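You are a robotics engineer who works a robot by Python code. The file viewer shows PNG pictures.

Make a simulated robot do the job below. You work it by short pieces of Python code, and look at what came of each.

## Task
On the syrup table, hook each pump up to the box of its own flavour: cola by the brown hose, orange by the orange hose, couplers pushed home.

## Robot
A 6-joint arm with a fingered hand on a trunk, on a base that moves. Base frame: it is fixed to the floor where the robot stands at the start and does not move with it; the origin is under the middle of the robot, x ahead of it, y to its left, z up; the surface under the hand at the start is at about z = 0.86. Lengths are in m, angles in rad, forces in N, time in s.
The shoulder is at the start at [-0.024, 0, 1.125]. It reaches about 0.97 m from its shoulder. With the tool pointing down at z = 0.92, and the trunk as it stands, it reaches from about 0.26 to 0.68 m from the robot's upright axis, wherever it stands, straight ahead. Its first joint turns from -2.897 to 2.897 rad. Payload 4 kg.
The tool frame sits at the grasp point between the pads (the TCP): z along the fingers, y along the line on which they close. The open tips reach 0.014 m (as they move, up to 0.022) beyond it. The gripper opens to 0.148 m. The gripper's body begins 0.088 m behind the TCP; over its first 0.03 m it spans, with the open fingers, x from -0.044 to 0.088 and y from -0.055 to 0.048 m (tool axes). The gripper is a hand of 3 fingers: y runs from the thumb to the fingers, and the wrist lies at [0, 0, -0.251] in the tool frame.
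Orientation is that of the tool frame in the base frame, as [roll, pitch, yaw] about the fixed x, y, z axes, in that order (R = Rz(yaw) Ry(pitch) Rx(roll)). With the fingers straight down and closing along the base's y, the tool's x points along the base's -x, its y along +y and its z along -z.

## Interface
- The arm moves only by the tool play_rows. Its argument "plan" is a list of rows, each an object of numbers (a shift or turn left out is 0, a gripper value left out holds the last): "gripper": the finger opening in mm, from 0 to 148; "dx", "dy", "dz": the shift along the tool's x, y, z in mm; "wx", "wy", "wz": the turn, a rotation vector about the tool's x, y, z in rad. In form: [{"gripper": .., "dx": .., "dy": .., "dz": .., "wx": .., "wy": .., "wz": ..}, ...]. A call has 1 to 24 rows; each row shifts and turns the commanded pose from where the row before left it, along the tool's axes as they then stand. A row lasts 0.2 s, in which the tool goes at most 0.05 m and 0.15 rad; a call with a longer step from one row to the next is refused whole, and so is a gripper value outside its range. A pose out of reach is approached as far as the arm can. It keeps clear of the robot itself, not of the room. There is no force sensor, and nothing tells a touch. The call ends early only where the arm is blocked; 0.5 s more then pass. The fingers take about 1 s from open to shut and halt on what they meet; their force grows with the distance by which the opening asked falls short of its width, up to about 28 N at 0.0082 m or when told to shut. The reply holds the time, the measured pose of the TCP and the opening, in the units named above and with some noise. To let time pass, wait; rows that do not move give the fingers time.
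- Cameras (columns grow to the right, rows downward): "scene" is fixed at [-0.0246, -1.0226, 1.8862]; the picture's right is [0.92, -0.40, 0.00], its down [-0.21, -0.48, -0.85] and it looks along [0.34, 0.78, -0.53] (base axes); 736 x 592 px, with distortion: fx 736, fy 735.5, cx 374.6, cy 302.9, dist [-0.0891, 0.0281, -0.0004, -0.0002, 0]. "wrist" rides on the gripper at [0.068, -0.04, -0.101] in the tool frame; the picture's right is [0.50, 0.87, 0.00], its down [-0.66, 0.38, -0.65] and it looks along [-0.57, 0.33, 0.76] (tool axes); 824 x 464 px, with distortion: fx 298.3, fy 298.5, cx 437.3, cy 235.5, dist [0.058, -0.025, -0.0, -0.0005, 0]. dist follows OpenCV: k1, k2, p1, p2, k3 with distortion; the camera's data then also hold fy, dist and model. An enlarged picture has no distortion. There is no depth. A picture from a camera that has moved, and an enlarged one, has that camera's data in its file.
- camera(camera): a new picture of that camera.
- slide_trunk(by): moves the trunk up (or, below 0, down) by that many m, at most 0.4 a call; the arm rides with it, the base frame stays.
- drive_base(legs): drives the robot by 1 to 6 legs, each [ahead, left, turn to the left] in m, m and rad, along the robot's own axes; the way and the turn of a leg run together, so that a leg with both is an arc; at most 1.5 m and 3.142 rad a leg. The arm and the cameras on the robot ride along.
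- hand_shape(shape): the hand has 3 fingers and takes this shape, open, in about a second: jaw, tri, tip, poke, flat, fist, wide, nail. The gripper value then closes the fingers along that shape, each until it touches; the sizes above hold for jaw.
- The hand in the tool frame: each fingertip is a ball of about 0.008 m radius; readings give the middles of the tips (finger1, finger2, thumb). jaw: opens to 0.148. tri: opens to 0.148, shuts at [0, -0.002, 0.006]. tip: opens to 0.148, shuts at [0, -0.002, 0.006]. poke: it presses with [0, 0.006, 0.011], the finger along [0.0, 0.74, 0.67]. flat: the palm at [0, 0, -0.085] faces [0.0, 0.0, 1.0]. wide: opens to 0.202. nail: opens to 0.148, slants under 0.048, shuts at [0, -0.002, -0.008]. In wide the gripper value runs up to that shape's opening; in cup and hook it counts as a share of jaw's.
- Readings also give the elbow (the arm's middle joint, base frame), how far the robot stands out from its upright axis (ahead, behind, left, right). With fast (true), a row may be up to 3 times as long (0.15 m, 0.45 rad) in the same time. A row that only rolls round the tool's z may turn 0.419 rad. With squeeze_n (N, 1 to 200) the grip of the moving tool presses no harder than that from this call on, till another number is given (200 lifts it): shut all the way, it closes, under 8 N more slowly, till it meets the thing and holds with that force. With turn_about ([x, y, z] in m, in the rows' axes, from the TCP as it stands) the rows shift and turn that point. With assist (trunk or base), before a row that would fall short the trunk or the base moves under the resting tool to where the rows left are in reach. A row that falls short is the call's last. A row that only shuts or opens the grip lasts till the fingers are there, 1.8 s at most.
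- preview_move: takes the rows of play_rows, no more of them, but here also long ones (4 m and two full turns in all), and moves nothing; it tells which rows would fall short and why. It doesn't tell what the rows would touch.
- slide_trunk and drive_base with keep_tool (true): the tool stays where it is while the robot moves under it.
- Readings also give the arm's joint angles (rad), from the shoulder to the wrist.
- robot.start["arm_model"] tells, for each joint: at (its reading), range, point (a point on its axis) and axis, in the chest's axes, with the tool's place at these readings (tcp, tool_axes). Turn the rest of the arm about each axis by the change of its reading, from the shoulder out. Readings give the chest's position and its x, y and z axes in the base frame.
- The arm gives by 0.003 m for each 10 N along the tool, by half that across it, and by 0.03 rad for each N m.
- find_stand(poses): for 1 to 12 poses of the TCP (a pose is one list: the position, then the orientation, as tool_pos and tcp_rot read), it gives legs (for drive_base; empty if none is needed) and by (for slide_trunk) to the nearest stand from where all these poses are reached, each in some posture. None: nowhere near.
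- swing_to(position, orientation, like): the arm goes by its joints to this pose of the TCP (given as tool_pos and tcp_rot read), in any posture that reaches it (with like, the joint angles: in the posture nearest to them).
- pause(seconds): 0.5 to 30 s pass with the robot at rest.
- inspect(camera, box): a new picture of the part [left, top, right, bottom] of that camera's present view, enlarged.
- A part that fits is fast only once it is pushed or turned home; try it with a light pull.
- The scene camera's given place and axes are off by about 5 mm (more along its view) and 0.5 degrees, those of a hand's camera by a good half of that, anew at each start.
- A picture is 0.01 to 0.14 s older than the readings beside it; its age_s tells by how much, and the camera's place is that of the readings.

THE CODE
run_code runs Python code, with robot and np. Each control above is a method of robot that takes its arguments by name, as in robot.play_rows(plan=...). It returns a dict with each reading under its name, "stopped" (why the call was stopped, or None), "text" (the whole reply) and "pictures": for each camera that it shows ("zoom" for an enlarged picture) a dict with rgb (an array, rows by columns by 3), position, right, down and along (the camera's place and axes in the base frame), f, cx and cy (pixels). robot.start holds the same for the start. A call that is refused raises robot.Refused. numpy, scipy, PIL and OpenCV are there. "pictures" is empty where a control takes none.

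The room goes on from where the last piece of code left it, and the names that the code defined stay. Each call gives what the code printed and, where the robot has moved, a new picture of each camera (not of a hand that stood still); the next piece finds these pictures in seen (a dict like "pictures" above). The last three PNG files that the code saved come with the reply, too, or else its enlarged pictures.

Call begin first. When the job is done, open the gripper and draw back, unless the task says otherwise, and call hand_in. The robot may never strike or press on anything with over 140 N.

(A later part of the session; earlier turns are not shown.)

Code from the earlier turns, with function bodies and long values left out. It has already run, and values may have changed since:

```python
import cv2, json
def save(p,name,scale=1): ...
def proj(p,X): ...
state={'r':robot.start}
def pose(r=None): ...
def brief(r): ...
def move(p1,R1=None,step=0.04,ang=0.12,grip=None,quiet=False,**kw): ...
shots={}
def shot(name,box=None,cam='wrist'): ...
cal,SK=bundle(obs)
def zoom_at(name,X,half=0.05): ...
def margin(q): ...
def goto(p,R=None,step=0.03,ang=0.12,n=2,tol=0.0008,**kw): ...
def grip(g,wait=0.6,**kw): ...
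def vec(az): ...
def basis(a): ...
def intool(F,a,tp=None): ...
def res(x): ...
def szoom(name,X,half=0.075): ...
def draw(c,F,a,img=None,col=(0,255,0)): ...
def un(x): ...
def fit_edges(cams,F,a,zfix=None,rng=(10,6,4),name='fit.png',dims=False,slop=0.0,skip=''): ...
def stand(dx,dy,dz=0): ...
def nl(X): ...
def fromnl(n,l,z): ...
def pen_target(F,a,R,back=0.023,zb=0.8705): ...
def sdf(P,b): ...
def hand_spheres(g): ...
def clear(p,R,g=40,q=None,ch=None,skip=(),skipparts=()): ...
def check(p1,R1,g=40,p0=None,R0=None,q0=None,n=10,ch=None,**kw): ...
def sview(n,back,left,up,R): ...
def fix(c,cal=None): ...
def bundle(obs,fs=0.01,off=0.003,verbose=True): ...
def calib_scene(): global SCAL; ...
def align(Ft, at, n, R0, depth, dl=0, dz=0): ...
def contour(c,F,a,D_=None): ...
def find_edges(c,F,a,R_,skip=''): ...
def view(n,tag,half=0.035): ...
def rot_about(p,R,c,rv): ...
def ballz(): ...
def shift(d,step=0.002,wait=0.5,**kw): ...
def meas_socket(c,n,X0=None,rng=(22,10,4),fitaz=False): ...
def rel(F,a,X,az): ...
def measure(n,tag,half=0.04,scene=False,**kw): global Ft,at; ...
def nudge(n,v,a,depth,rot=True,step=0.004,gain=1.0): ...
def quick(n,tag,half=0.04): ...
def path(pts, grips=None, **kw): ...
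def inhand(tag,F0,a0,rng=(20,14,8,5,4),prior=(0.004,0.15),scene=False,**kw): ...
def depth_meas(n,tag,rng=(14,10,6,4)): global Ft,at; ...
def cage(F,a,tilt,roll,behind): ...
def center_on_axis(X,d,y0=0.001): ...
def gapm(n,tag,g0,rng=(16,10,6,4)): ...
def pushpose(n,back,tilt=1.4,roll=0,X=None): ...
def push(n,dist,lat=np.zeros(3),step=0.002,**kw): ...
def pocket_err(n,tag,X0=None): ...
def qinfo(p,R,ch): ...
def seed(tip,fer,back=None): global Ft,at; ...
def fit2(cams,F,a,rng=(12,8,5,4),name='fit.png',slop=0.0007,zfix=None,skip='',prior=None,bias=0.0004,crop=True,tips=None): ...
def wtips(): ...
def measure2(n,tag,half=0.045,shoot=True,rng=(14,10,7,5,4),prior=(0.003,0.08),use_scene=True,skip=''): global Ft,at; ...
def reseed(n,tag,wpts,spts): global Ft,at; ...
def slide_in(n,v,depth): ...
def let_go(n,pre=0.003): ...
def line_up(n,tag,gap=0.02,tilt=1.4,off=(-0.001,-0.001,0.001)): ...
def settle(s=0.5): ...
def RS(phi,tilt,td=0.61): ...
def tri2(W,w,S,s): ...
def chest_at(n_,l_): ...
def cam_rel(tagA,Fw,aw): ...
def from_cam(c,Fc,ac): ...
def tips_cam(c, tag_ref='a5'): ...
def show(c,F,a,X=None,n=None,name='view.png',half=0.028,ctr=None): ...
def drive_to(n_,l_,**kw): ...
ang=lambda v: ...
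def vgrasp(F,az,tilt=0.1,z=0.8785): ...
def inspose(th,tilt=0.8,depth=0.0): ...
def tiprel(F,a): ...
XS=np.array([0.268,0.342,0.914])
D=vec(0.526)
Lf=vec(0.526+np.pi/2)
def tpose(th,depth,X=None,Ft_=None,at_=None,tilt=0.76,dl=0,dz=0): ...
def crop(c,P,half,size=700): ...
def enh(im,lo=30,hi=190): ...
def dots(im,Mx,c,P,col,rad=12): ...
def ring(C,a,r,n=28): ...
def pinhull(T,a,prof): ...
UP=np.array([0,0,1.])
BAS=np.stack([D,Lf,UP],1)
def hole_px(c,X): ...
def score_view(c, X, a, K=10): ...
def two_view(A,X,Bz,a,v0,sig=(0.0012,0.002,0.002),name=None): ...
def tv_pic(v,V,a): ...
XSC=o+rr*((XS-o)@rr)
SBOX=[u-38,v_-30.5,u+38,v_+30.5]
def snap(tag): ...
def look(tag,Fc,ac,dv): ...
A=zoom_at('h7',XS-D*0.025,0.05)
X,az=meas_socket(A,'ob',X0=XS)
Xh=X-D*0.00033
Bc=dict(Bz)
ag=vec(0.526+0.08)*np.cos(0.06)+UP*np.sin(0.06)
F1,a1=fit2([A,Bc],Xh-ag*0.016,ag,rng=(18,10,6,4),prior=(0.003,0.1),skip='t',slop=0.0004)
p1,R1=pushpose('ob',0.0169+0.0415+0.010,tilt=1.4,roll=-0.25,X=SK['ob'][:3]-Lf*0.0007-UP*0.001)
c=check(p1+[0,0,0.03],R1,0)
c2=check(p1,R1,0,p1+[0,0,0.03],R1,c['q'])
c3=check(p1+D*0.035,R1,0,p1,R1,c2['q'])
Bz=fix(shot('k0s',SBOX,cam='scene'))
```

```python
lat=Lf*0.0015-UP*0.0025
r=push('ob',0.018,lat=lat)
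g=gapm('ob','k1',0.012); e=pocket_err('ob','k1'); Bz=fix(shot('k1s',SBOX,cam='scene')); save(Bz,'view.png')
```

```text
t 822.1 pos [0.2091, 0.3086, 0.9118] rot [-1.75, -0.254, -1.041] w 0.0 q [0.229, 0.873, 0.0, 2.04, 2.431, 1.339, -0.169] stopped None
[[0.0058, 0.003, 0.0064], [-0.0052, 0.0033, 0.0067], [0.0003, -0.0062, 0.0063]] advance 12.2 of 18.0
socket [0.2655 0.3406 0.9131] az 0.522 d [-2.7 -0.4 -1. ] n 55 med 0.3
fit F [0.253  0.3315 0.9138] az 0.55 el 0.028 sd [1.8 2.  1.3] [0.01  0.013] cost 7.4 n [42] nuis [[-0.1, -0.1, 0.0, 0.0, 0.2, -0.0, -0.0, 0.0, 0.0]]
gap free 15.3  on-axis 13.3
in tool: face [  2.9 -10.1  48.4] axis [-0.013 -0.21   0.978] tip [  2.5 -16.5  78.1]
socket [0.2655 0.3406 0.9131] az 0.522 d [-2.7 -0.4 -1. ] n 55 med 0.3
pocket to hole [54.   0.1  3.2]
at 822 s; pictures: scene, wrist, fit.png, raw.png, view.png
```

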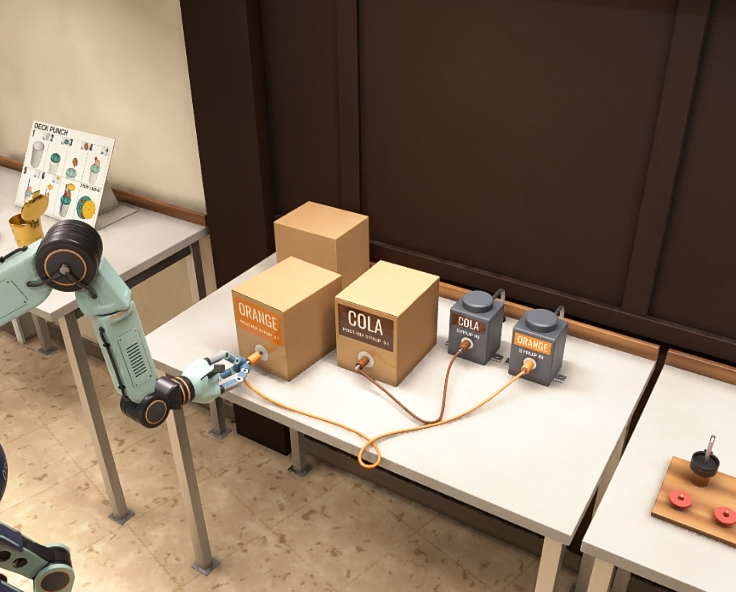

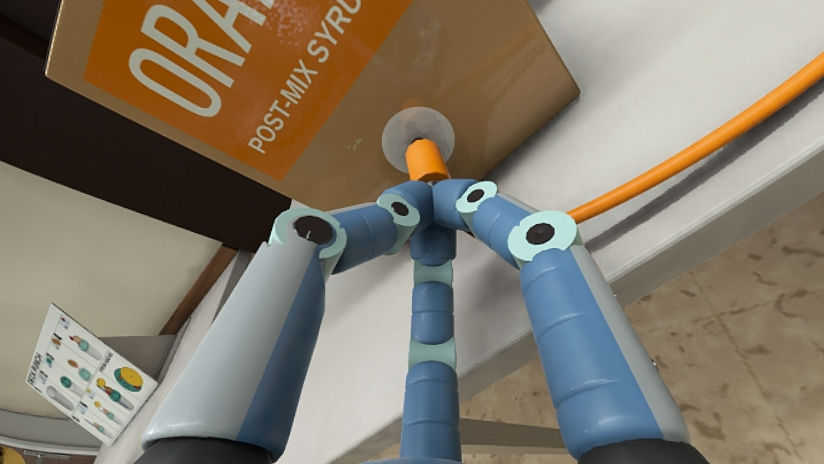

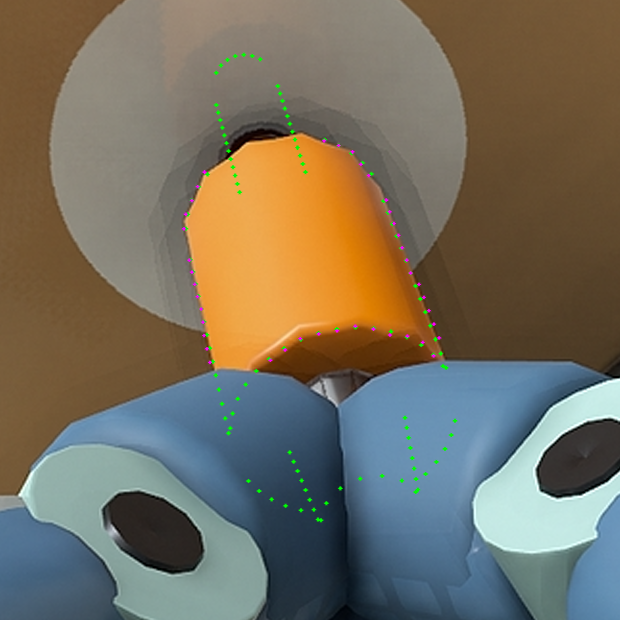

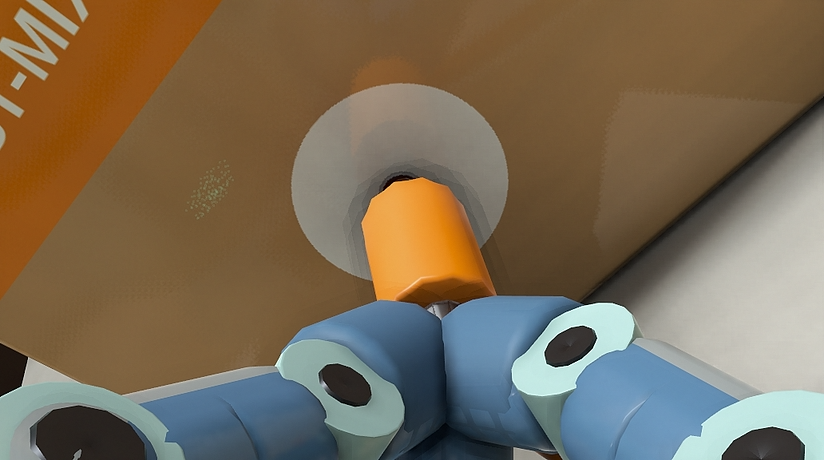

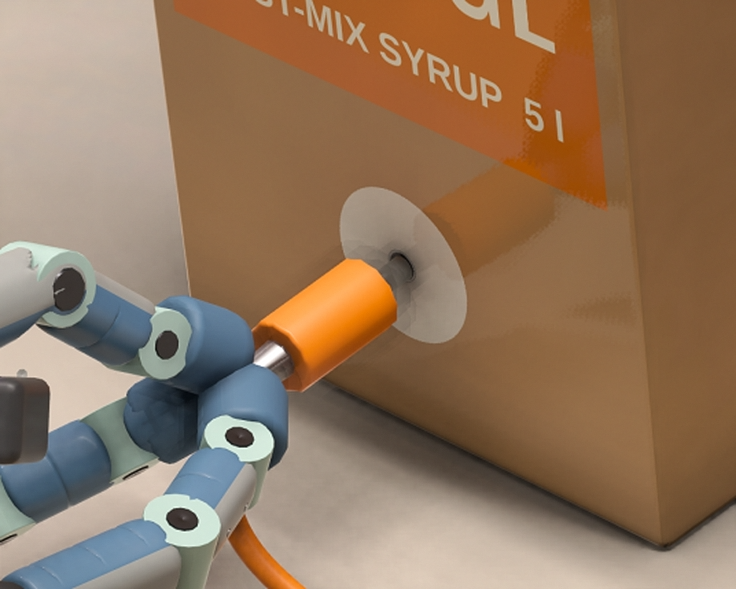

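```python
r=push('ob',0.0101,lat=UP*0.0022)
g=gapm('ob','k2',0.003); e=pocket_err('ob','k2'); Bz=fix(shot('k2s',SBOX,cam='scene'))
def scene_gap(Bz,g0):
    F,a=fit2([Bz],XSC-D*g0,D,skip='tp',prior=(0.003,0.02),rng=(14,8,5),name=None)
    o=Bz['position']; r_=(F-a*0.015)-o; r_/=np.linalg.norm(r_); s=np.linalg.lstsq(np.stack([r_,-D],1),XSC-o,rcond=None)[0]; print('scene gap %.1f'%(-1000*(s[1]+0.015))); return F,a
scene_gap(Bz,0.003); save(Bz,'view.png')
```

```text
t 824.1 pos [0.2176, 0.3137, 0.9143] rot [-1.75, -0.253, -1.041] w 0.0 q [0.211, 0.873, 0.0, 2.016, 2.442, 1.318, -0.154] stopped None
[[0.0058, 0.003, 0.0064], [-0.0063, 0.0026, 0.006], [0.0003, -0.0062, 0.0063]] advance 9.9 of 10.1
socket [0.2661 0.3405 0.9138] az 0.524 d [-2.1 -0.5 -0.3] n 48 med 0.15
fit F [0.263  0.3372 0.915 ] az 0.544 el 0.012 sd [1.8 2.  1.3] [0.01  0.013] cost 3.7 n [41] nuis [[-0.0, -0.1, 0.0, 0.0, 0.2, -0.0, -0.0, -0.0, -0.1]]
gap free 4.3  on-axis 1.9
in tool: face [ 2.8 -9.1 50.2] axis [-0.01  -0.193  0.981] tip [  2.5 -14.9  80. ]
socket [0.2661 0.3405 0.9138] az 0.524 d [-2.1 -0.5 -0.3] n 48 med 0.15
pocket to hole [44.5 -0.8  1.3]
fit F [0.2672 0.3396 0.9134] az 0.522 el 0.012 sd [0.9 2.4 1.8] [0.012 0.012] cost 10.4 n [60] nuis [[0.1, -0.0, 0.0, 0.0, 0.3, -0.3, -0.0, 0.1, 0.0]]
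scene gap 0.9
at 824 s; pictures: scene, wrist, fit.png, raw.png, view.png
```

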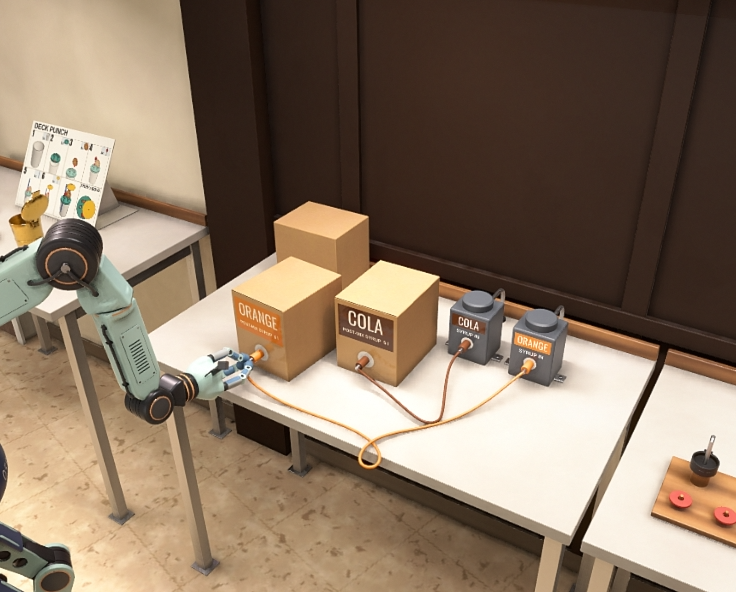

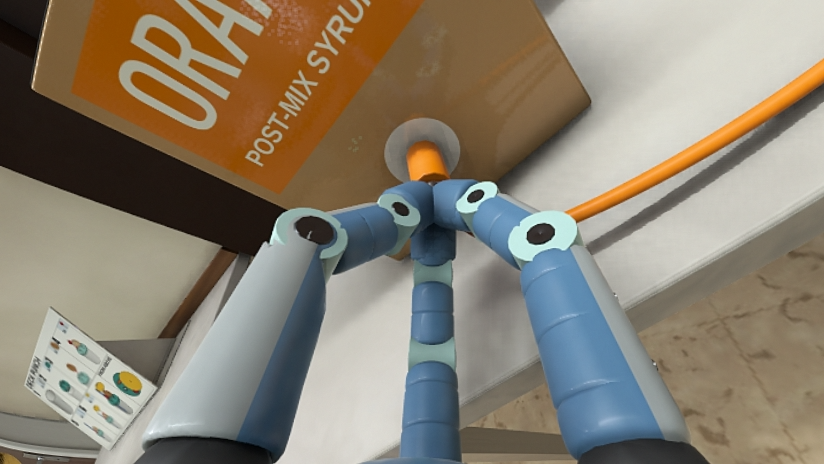

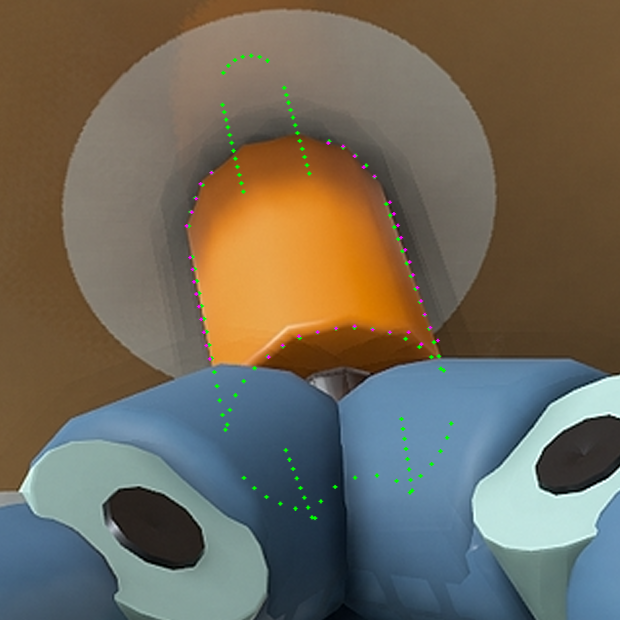

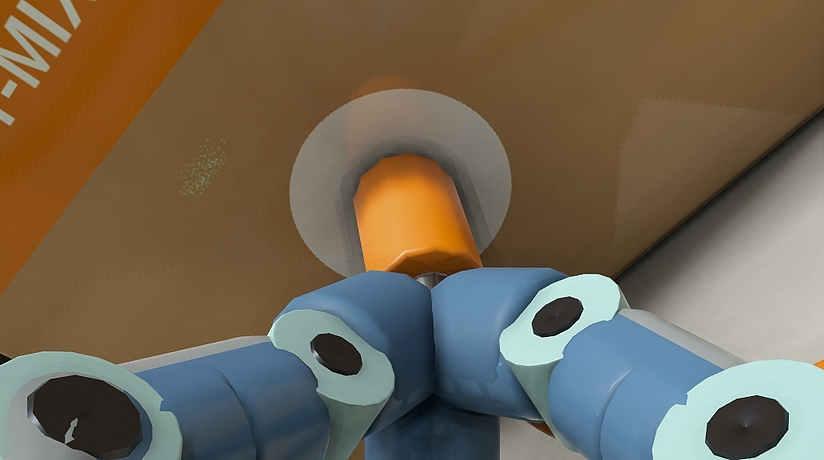

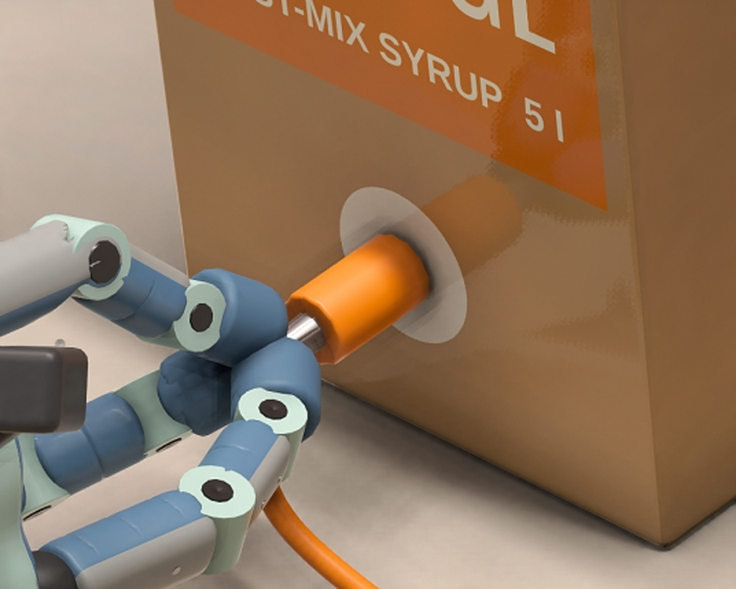

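```python
def imshift(t0,t1,box):
    a=cv2.cvtColor(shots[t0]['rgb'],cv2.COLOR_RGB2GRAY).astype(np.float32); b=cv2.cvtColor(shots[t1]['rgb'],cv2.COLOR_RGB2GRAY).astype(np.float32)
    x0,y0,x1,y1=box; m=20; S=cv2.matchTemplate(b[y0-m:y1+m,x0-m:x1+m],a[y0:y1,x0:x1],cv2.TM_CCOEFF_NORMED); j,i=np.unravel_index(S.argmax(),S.shape)
    sub=lambda l,c,r_:0.5*(l-r_)/(l-2*c+r_)
    dx=i-m+(sub(S[j,i-1],S[j,i],S[j,i+1]) if 0<i<2*m else 0); dy=j-m+(sub(S[j-1,i],S[j,i],S[j+1,i]) if 0<j<2*m else 0)
    c=fix(shots[t0]); J=(proj(c,[XSC+D*0.001])-proj(c,[XSC]))[0]; return round(float(np.array([dx,dy])@J/(J@J)),2)
r=push('ob',0.0025,step=0.001)
Bz=fix(shot('k3s',SBOX,cam='scene')); print('box mm',imshift('k2s','k3s',(400,60,620,170)),'coupler mm',imshift('k2s','k3s',(285,275,350,345)))
scene_gap(Bz,0.0005); save(Bz,'view.png'); g=gapm('ob','k3',0.001); e=pocket_err('ob','k3')
```

```text
t 825.4 pos [0.219, 0.3154, 0.9153] rot [-1.752, -0.252, -1.042] w 0.0 q [0.209, 0.869, 0.0, 2.014, 2.443, 1.312, -0.152] stopped None
[[0.0058, 0.003, 0.0064], [-0.0057, 0.0037, 0.0058], [0.0, -0.005, 0.0056]] advance 2.1 of 2.5
box mm 0.01 coupler mm 1.71
fit F [0.2684 0.341  0.9131] az 0.528 el 0.001 sd [0.9 2.4 1.8] [0.012 0.012] cost 7.3 n [57] nuis [[0.0, 0.0, 0.0, -0.0, 0.3, 0.0, 0.0, 0.0, 0.0]]
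scene gap -0.5
socket [0.2656 0.3403 0.9135] az 0.523 d [-2.6 -0.7 -0.6] n 48 med 0.11
fit F [0.2647 0.3388 0.914 ] az 0.539 el 0.004 sd [1.8 2.  1.3] [0.01  0.013] cost 2.7 n [40] nuis [[-0.0, -0.0, 0.0, 0.0, 0.3, -0.0, -0.0, -0.0, -0.0]]
gap free 1.5  on-axis 0.1
in tool: face [ 2.4 -7.3 50.8] axis [-0.008 -0.186  0.982] tip [  2.2 -13.   80.6]
socket [0.2656 0.3403 0.9135] az 0.523 d [-2.6 -0.7 -0.6] n 48 med 0.11
pocket to hole [42.1 -1.3  0.6]
at 825 s; pictures: scene, wrist, view.png, fit.png, raw.png
```

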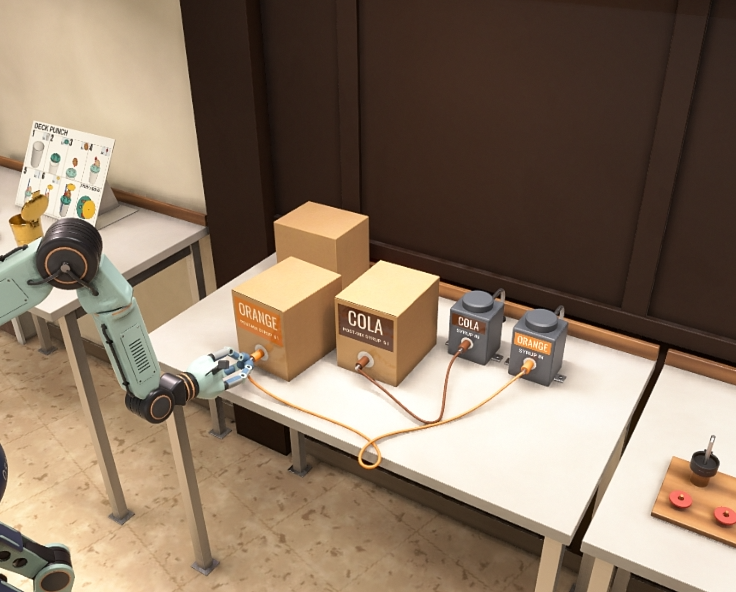

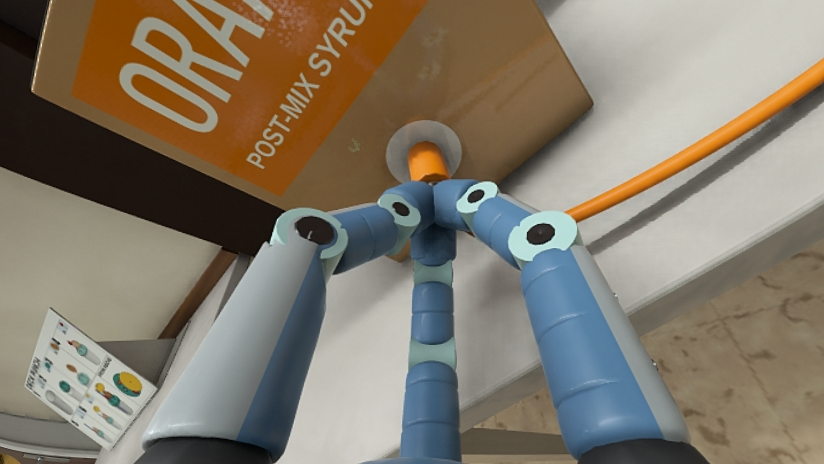

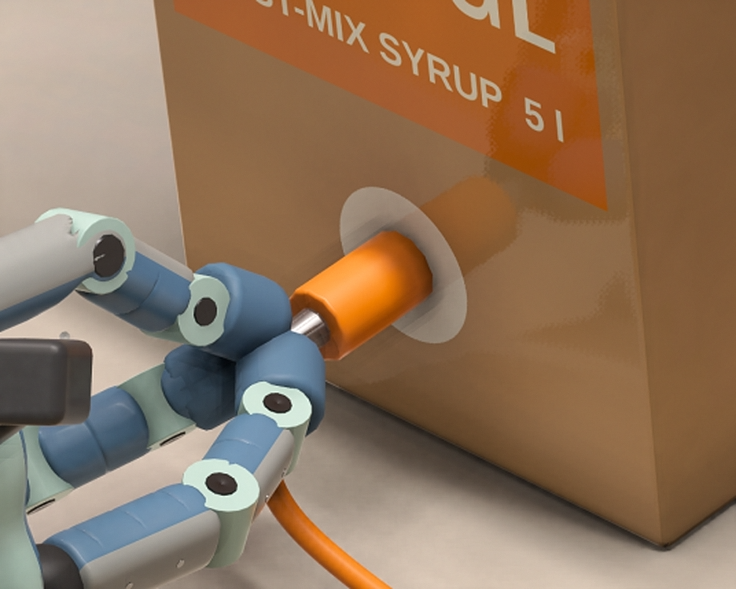

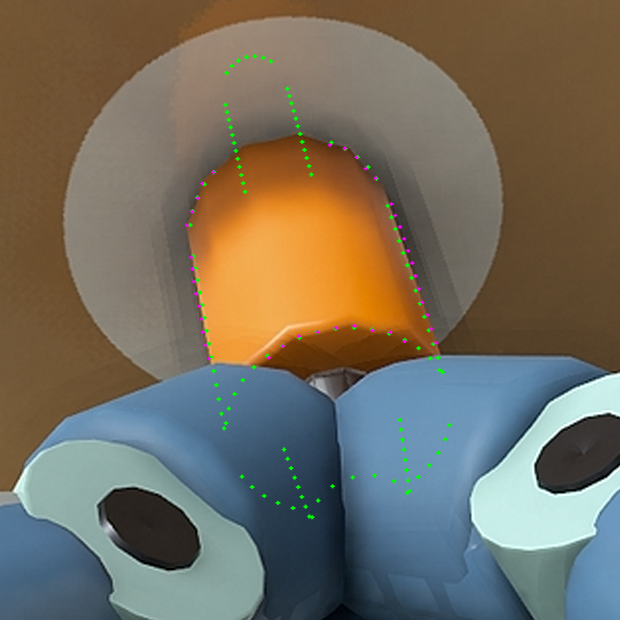

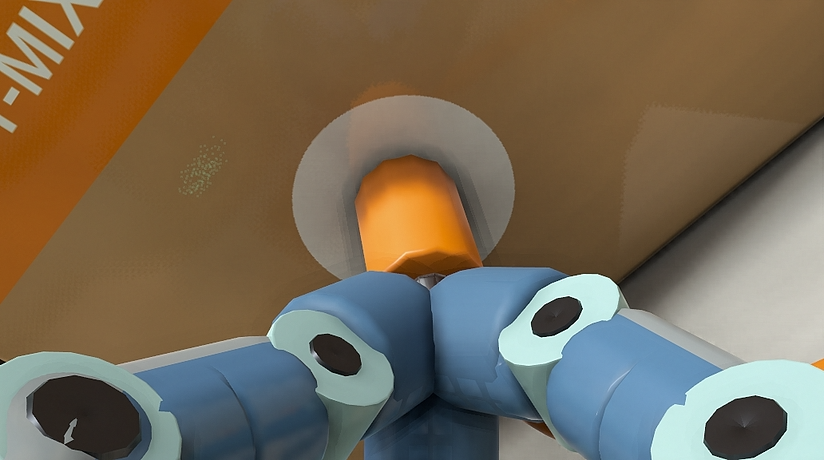

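```python
r=push('ob',0.0016,step=0.0008)
Bz=fix(shot('k4s',SBOX,cam='scene')); print('box mm',imshift('k3s','k4s',(400,60,620,170)),'coupler mm',imshift('k3s','k4s',(290,270,355,340)))
scene_gap(Bz,0.0); save(Bz,'view.png')
```

```text
t 826.5 pos [0.2195, 0.3158, 0.9148] rot [-1.752, -0.252, -1.042] w 0.0 q [0.208, 0.871, 0.0, 2.011, 2.447, 1.311, -0.152] stopped None
[[0.0058, 0.003, 0.0064], [-0.0057, 0.0037, 0.0058], [-0.0003, -0.0059, 0.0058]] advance 0.6 of 1.6
box mm 0.01 coupler mm 0.0
fit F [0.2684 0.341  0.913 ] az 0.524 el 0.004 sd [0.9 2.4 1.8] [0.012 0.012] cost 7.0 n [56] nuis [[0.0, -0.0, 0.0, -0.0, 0.3, 0.3, 0.0, 0.0, -0.0]]
scene gap -0.4
at 826 s; pictures: scene, wrist, view.png
```

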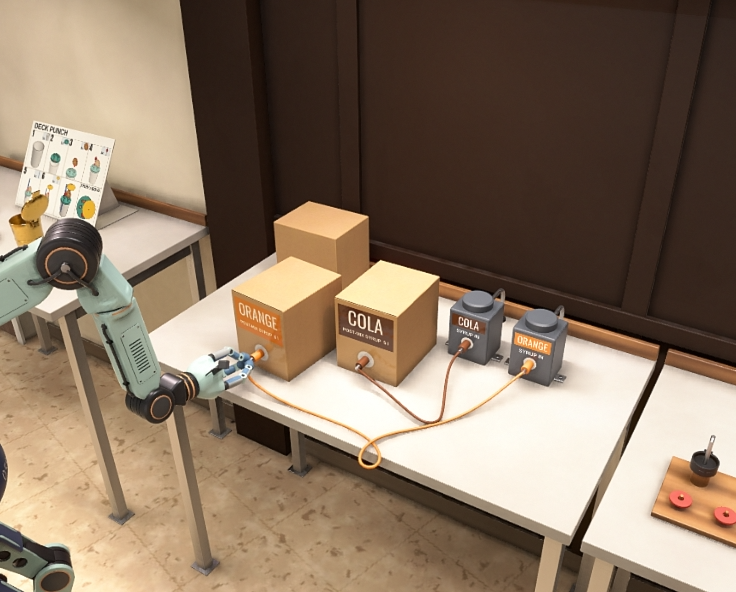

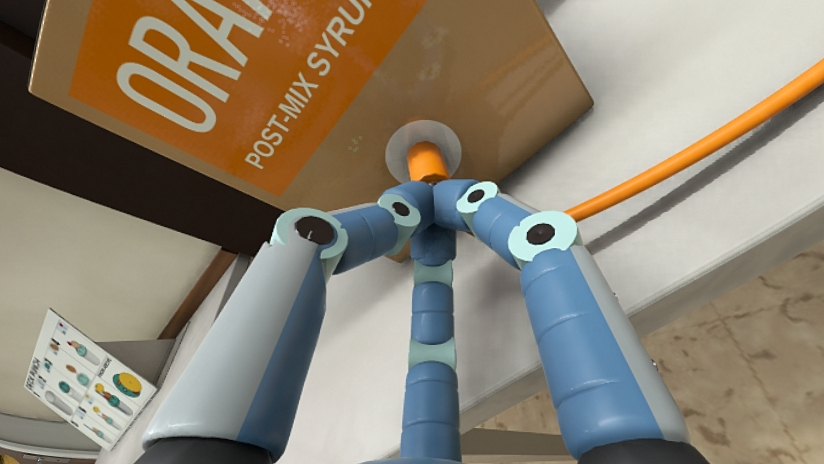

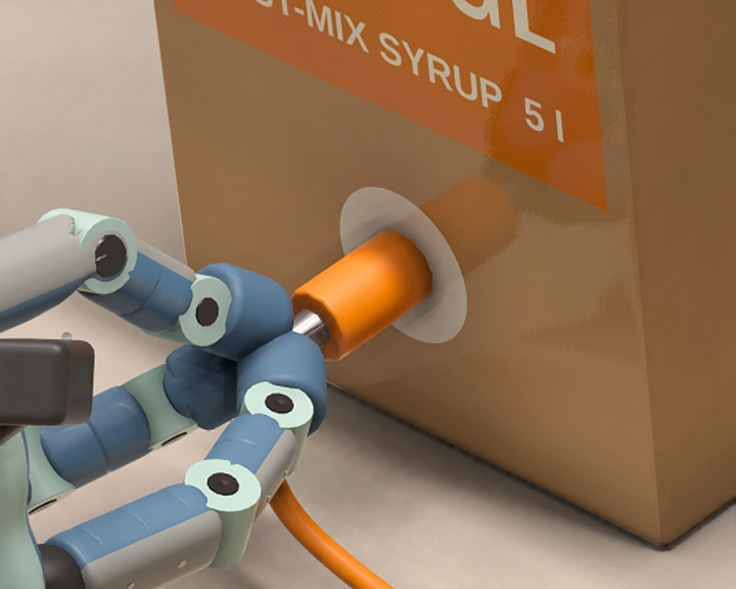

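```python
p,R=pose()
pts=[(p-D*s+UP*z,R) for s,z in ((0.005,0),(0.011,0.001),(0.018,0.004),(0.025,0.01),(0.033,0.02),(0.042,0.033),(0.052,0.048),(0.06,0.06))]
r=path(pts); r=settle(2); brief(r)
Bz=fix(shot('k5s',SBOX,cam='scene')); print('box mm',imshift('k4s','k5s',(400,60,620,170)),'coupler mm',imshift('k4s','k5s',(330,225,440,310)))
scene_gap(Bz,0.0); save(Bz,'view.png'); g=gapm('ob','k5',0.0005)
```

```text
t 830.5 pos [0.1747, 0.2877, 0.975] rot [-1.745, -0.254, -1.042] w 0.0 q [0.305, 0.688, 0.0, 2.201, 2.347, 1.342, -0.14] stopped None
box mm 0.01 coupler mm -0.08
fit F [0.2688 0.342  0.9125] az 0.517 el 0.033 sd [0.9 2.4 1.8] [0.01 0.01] cost 14.3 n [77] nuis [[0.0, 0.0, -0.0, -0.0, 0.3, -0.0, -0.0, -0.1, -0.3]]
scene gap -0.5
socket [0.2663 0.3426 0.9136] az 0.521 d [-1.9  1.6 -0.5] n 44 med 0.19
fit F [0.2649 0.3412 0.9146] az 0.541 el 0.01 sd [2.  2.  1.8] [0.009 0.015] cost 7.8 n [38] nuis [[-0.0, -0.0, 0.0, 0.0, 0.1, -0.0, -0.0, 0.0, -0.1]]
gap free 1.9  on-axis 0.6
in tool: face [-15.8  39.2 113.4] axis [-0.009 -0.186  0.982] tip [-16.1  33.6 143.2]
at 830 s; pictures: scene, wrist, view.png, fit.png, raw.png
```

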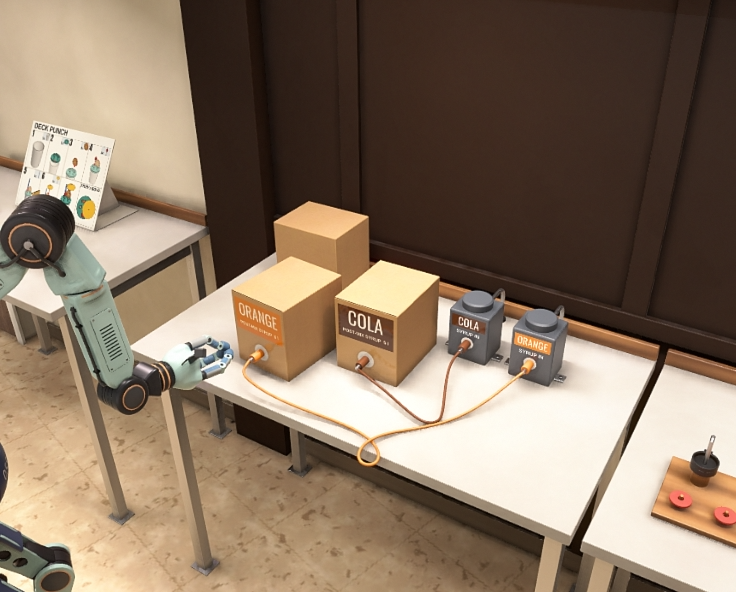

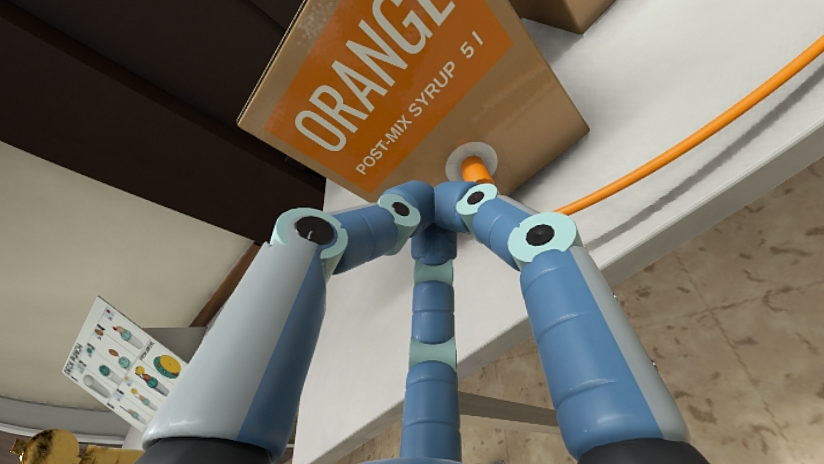

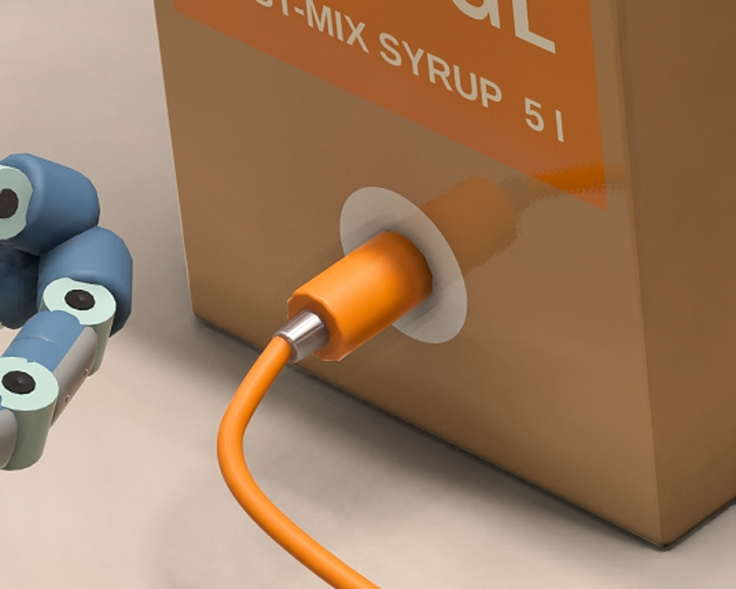

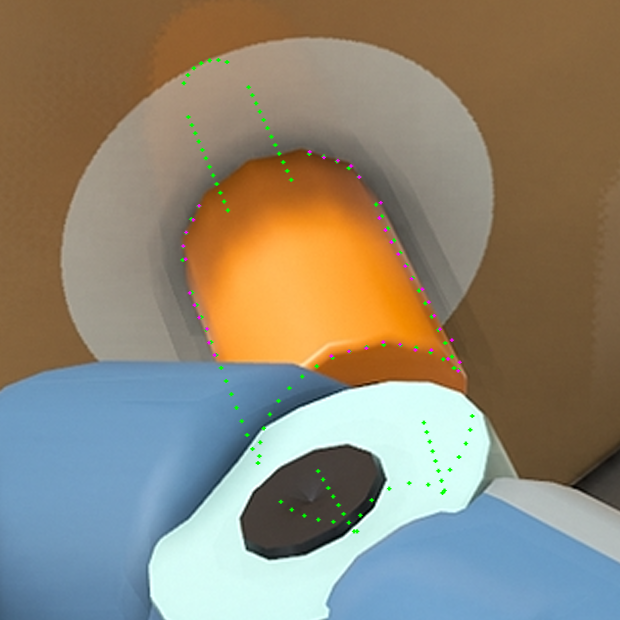

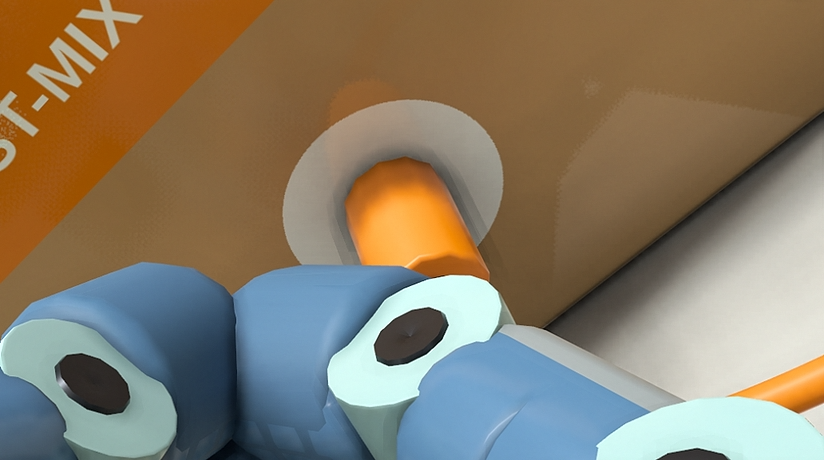

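```python
p,R=pose(); p1=p-D*0.05+UP*0.06; print(check(p1,R,100))
r=move(p1,R,step=0.02); grip(80,0.5)
for n in ('ob','cb','cp','op'): szoom('z0'+n,SK[n][:3]-vec(SK[n][3])*0.015,0.05)
settle(20)
ims=[]
for n in ('ob','cb','cp','op'):
    c=szoom('z1'+n,SK[n][:3]-vec(SK[n][3])*0.015,0.05); ims.append(c['rgb'][:585,:730])
    a=cv2.GaussianBlur(shots['z0'+n]['rgb'].astype(np.float32),(0,0),2); b=cv2.GaussianBlur(c['rgb'].astype(np.float32),(0,0),2); print(n,c['rgb'].shape,'max diff',np.abs(a-b).max().round(1))
h=min(i.shape[0] for i in ims); w=min(i.shape[1] for i in ims); ims=[i[:h,:w] for i in ims]
save(np.vstack([np.hstack(ims[:2]),np.hstack(ims[2:])]),'four.png')
```

```text
{'clear': (0.07, 'table', 'dist'), 'margin': 0.22, 'jump': 0.02, 'err': 0.0, 'q': array([ 0.42,  0.49,  0.  ,  2.34,  2.22,  1.33, -0.07])}
t 831.8 pos [0.1322, 0.2622, 1.0341] rot [-1.745, -0.254, -1.042] w 0.0 q [0.419, 0.496, 0.0, 2.342, 2.225, 1.33, -0.079] stopped None
grip 80 w 0.0803 [[41.9, 24.0, 7.4], [-41.5, 24.3, 6.4], [-0.2, -47.5, 6.6]]
ob (589, 736, 3) max diff 1.3
cb (589, 736, 3) max diff 1.3
cp (589, 736, 3) max diff 1.4
op (589, 736, 3) max diff 1.3
at 854 s; pictures: scene, wrist, four.png
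```

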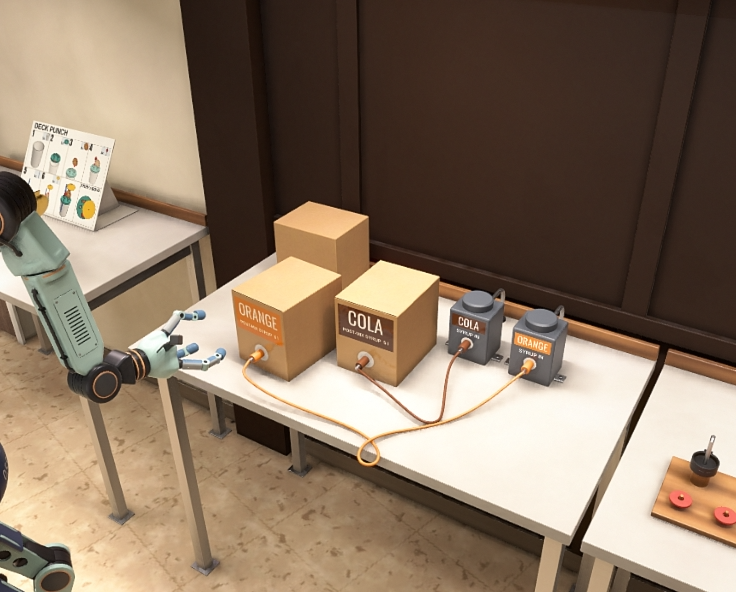

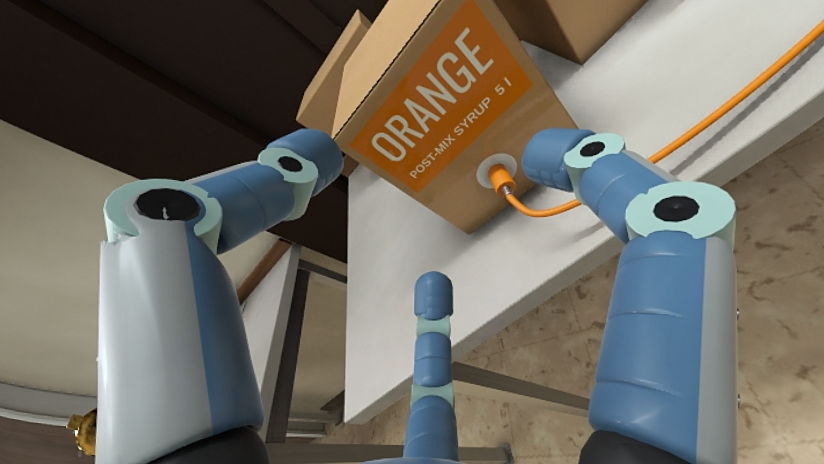

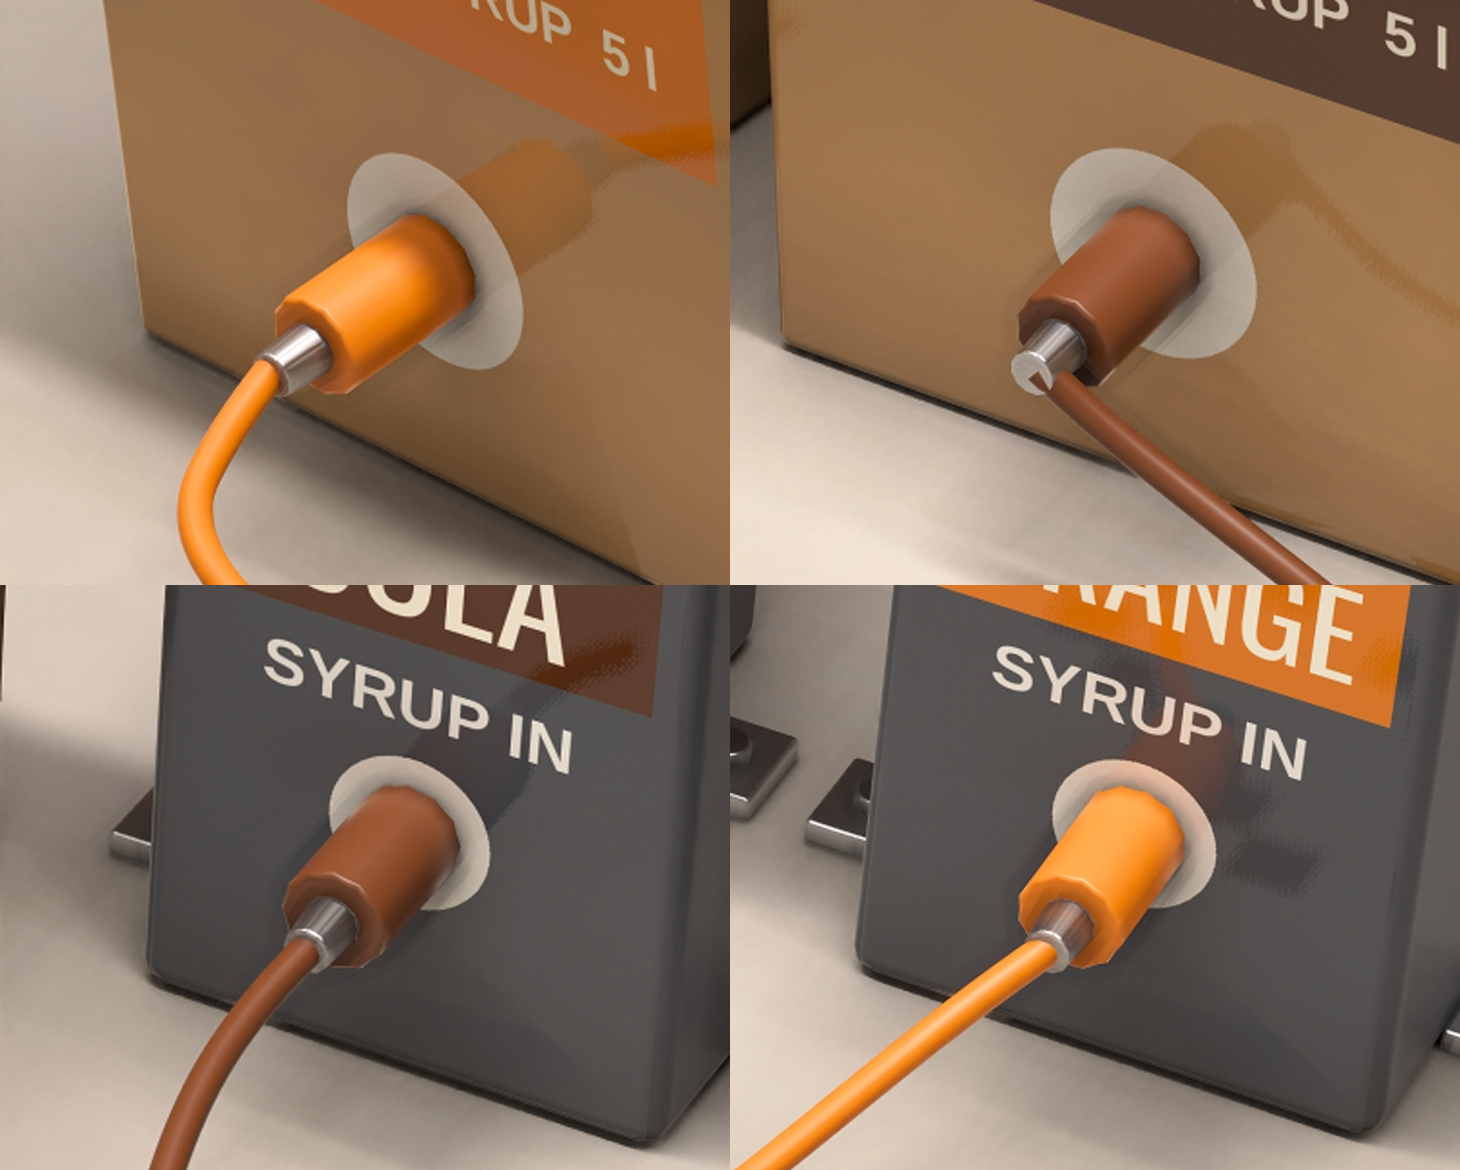

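```python
for n in ('ob','cb','cp','op'):
    c=fix(shots['z1'+n]); d=vec(SK[n][3])
    try:
        X,az=meas_socket(c,n); F,a=fit2([c],X,d,skip='tp',prior=(0.003,0.02),rng=(14,8,5),name=None)
        o=c['position']; r_=(F-a*0.015)-o; r_/=np.linalg.norm(r_); s=np.linalg.lstsq(np.stack([r_,-d],1),X-o,rcond=None)[0]; print('==',n,'gap mm %.1f'%(-1000*(s[1]+0.015)))
    except Exception as e: print(n,'ERR',repr(e))
now=shot('end',cam='scene')['rgb']; save(np.hstack([robot.start['pictures']['scene']['rgb'],now]),'cmp.png')
```

```text
socket [0.266  0.3303 0.9208] az 0.519 d [ -2.2 -10.7   6.7] n 54 med 0.11
fit F [0.2661 0.3305 0.9205] az 0.533 el 0.014 sd [0.9 2.4 1.8] [0.011 0.01 ] cost 9.0 n [66] nuis [[0.0, 0.0, -0.0, -0.0, 0.3, -0.0, 0.0, -0.0, -0.1]]
== ob gap mm 0.1
socket [0.4742 0.2163 0.9176] az 0.624 d [-1.4 -7.8  5.1] n 61 med 0.25
fit F [0.4743 0.2165 0.9174] az 0.636 el -0.004 sd [1.1 2.3 1.8] [0.009 0.012] cost 8.8 n [64] nuis [[0.0, 0.0, -0.0, 0.0, 0.0, -0.1, -0.0, -0.1, 0.1]]
== cb gap mm -0.2
socket [0.7103 0.1774 0.9208] az 0.617 d [ -5.7 -10.2   8.2] n 55 med 0.06
fit F [0.7106 0.1779 0.9203] az 0.614 el 0.012 sd [1.4 2.1 1.8] [0.007 0.011] cost 13.5 n [67] nuis [[0.0, 0.0, -0.0, 0.0, 0.3, -0.0, -0.0, -0.0, -0.2]]
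== cp gap mm 0.4
socket [0.8064 0.0617 0.9122] az 0.62 d [ 0.9  0.6 -0.7] n 35 med 0.05
fit F [0.807  0.0624 0.9119] az 0.603 el 0.032 sd [1.6 2.  1.8] [0.006 0.011] cost 10.5 n [74] nuis [[0.0, 0.0, -0.0, 0.0, 0.3, -0.0, 0.0, 0.0, -0.1]]
== op gap mm 0.2
at 854 s; pictures: cmp.png
```

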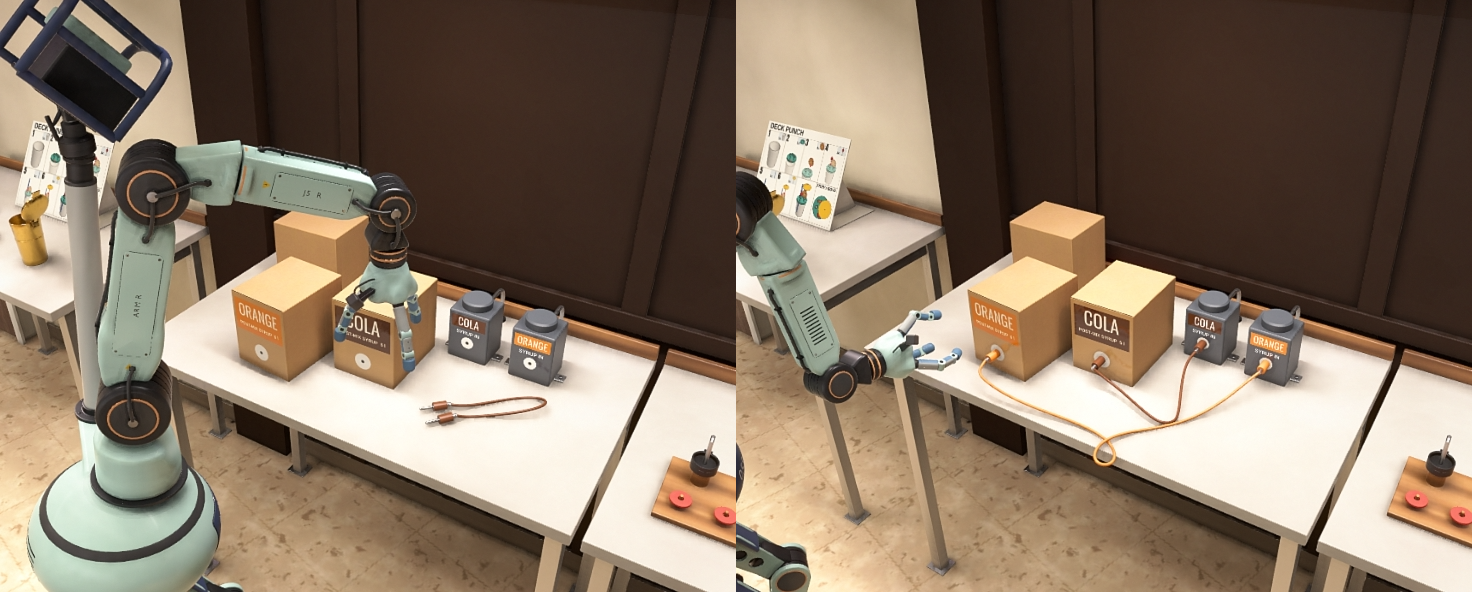

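Request:
hand_in()

```text
Handed in.
```

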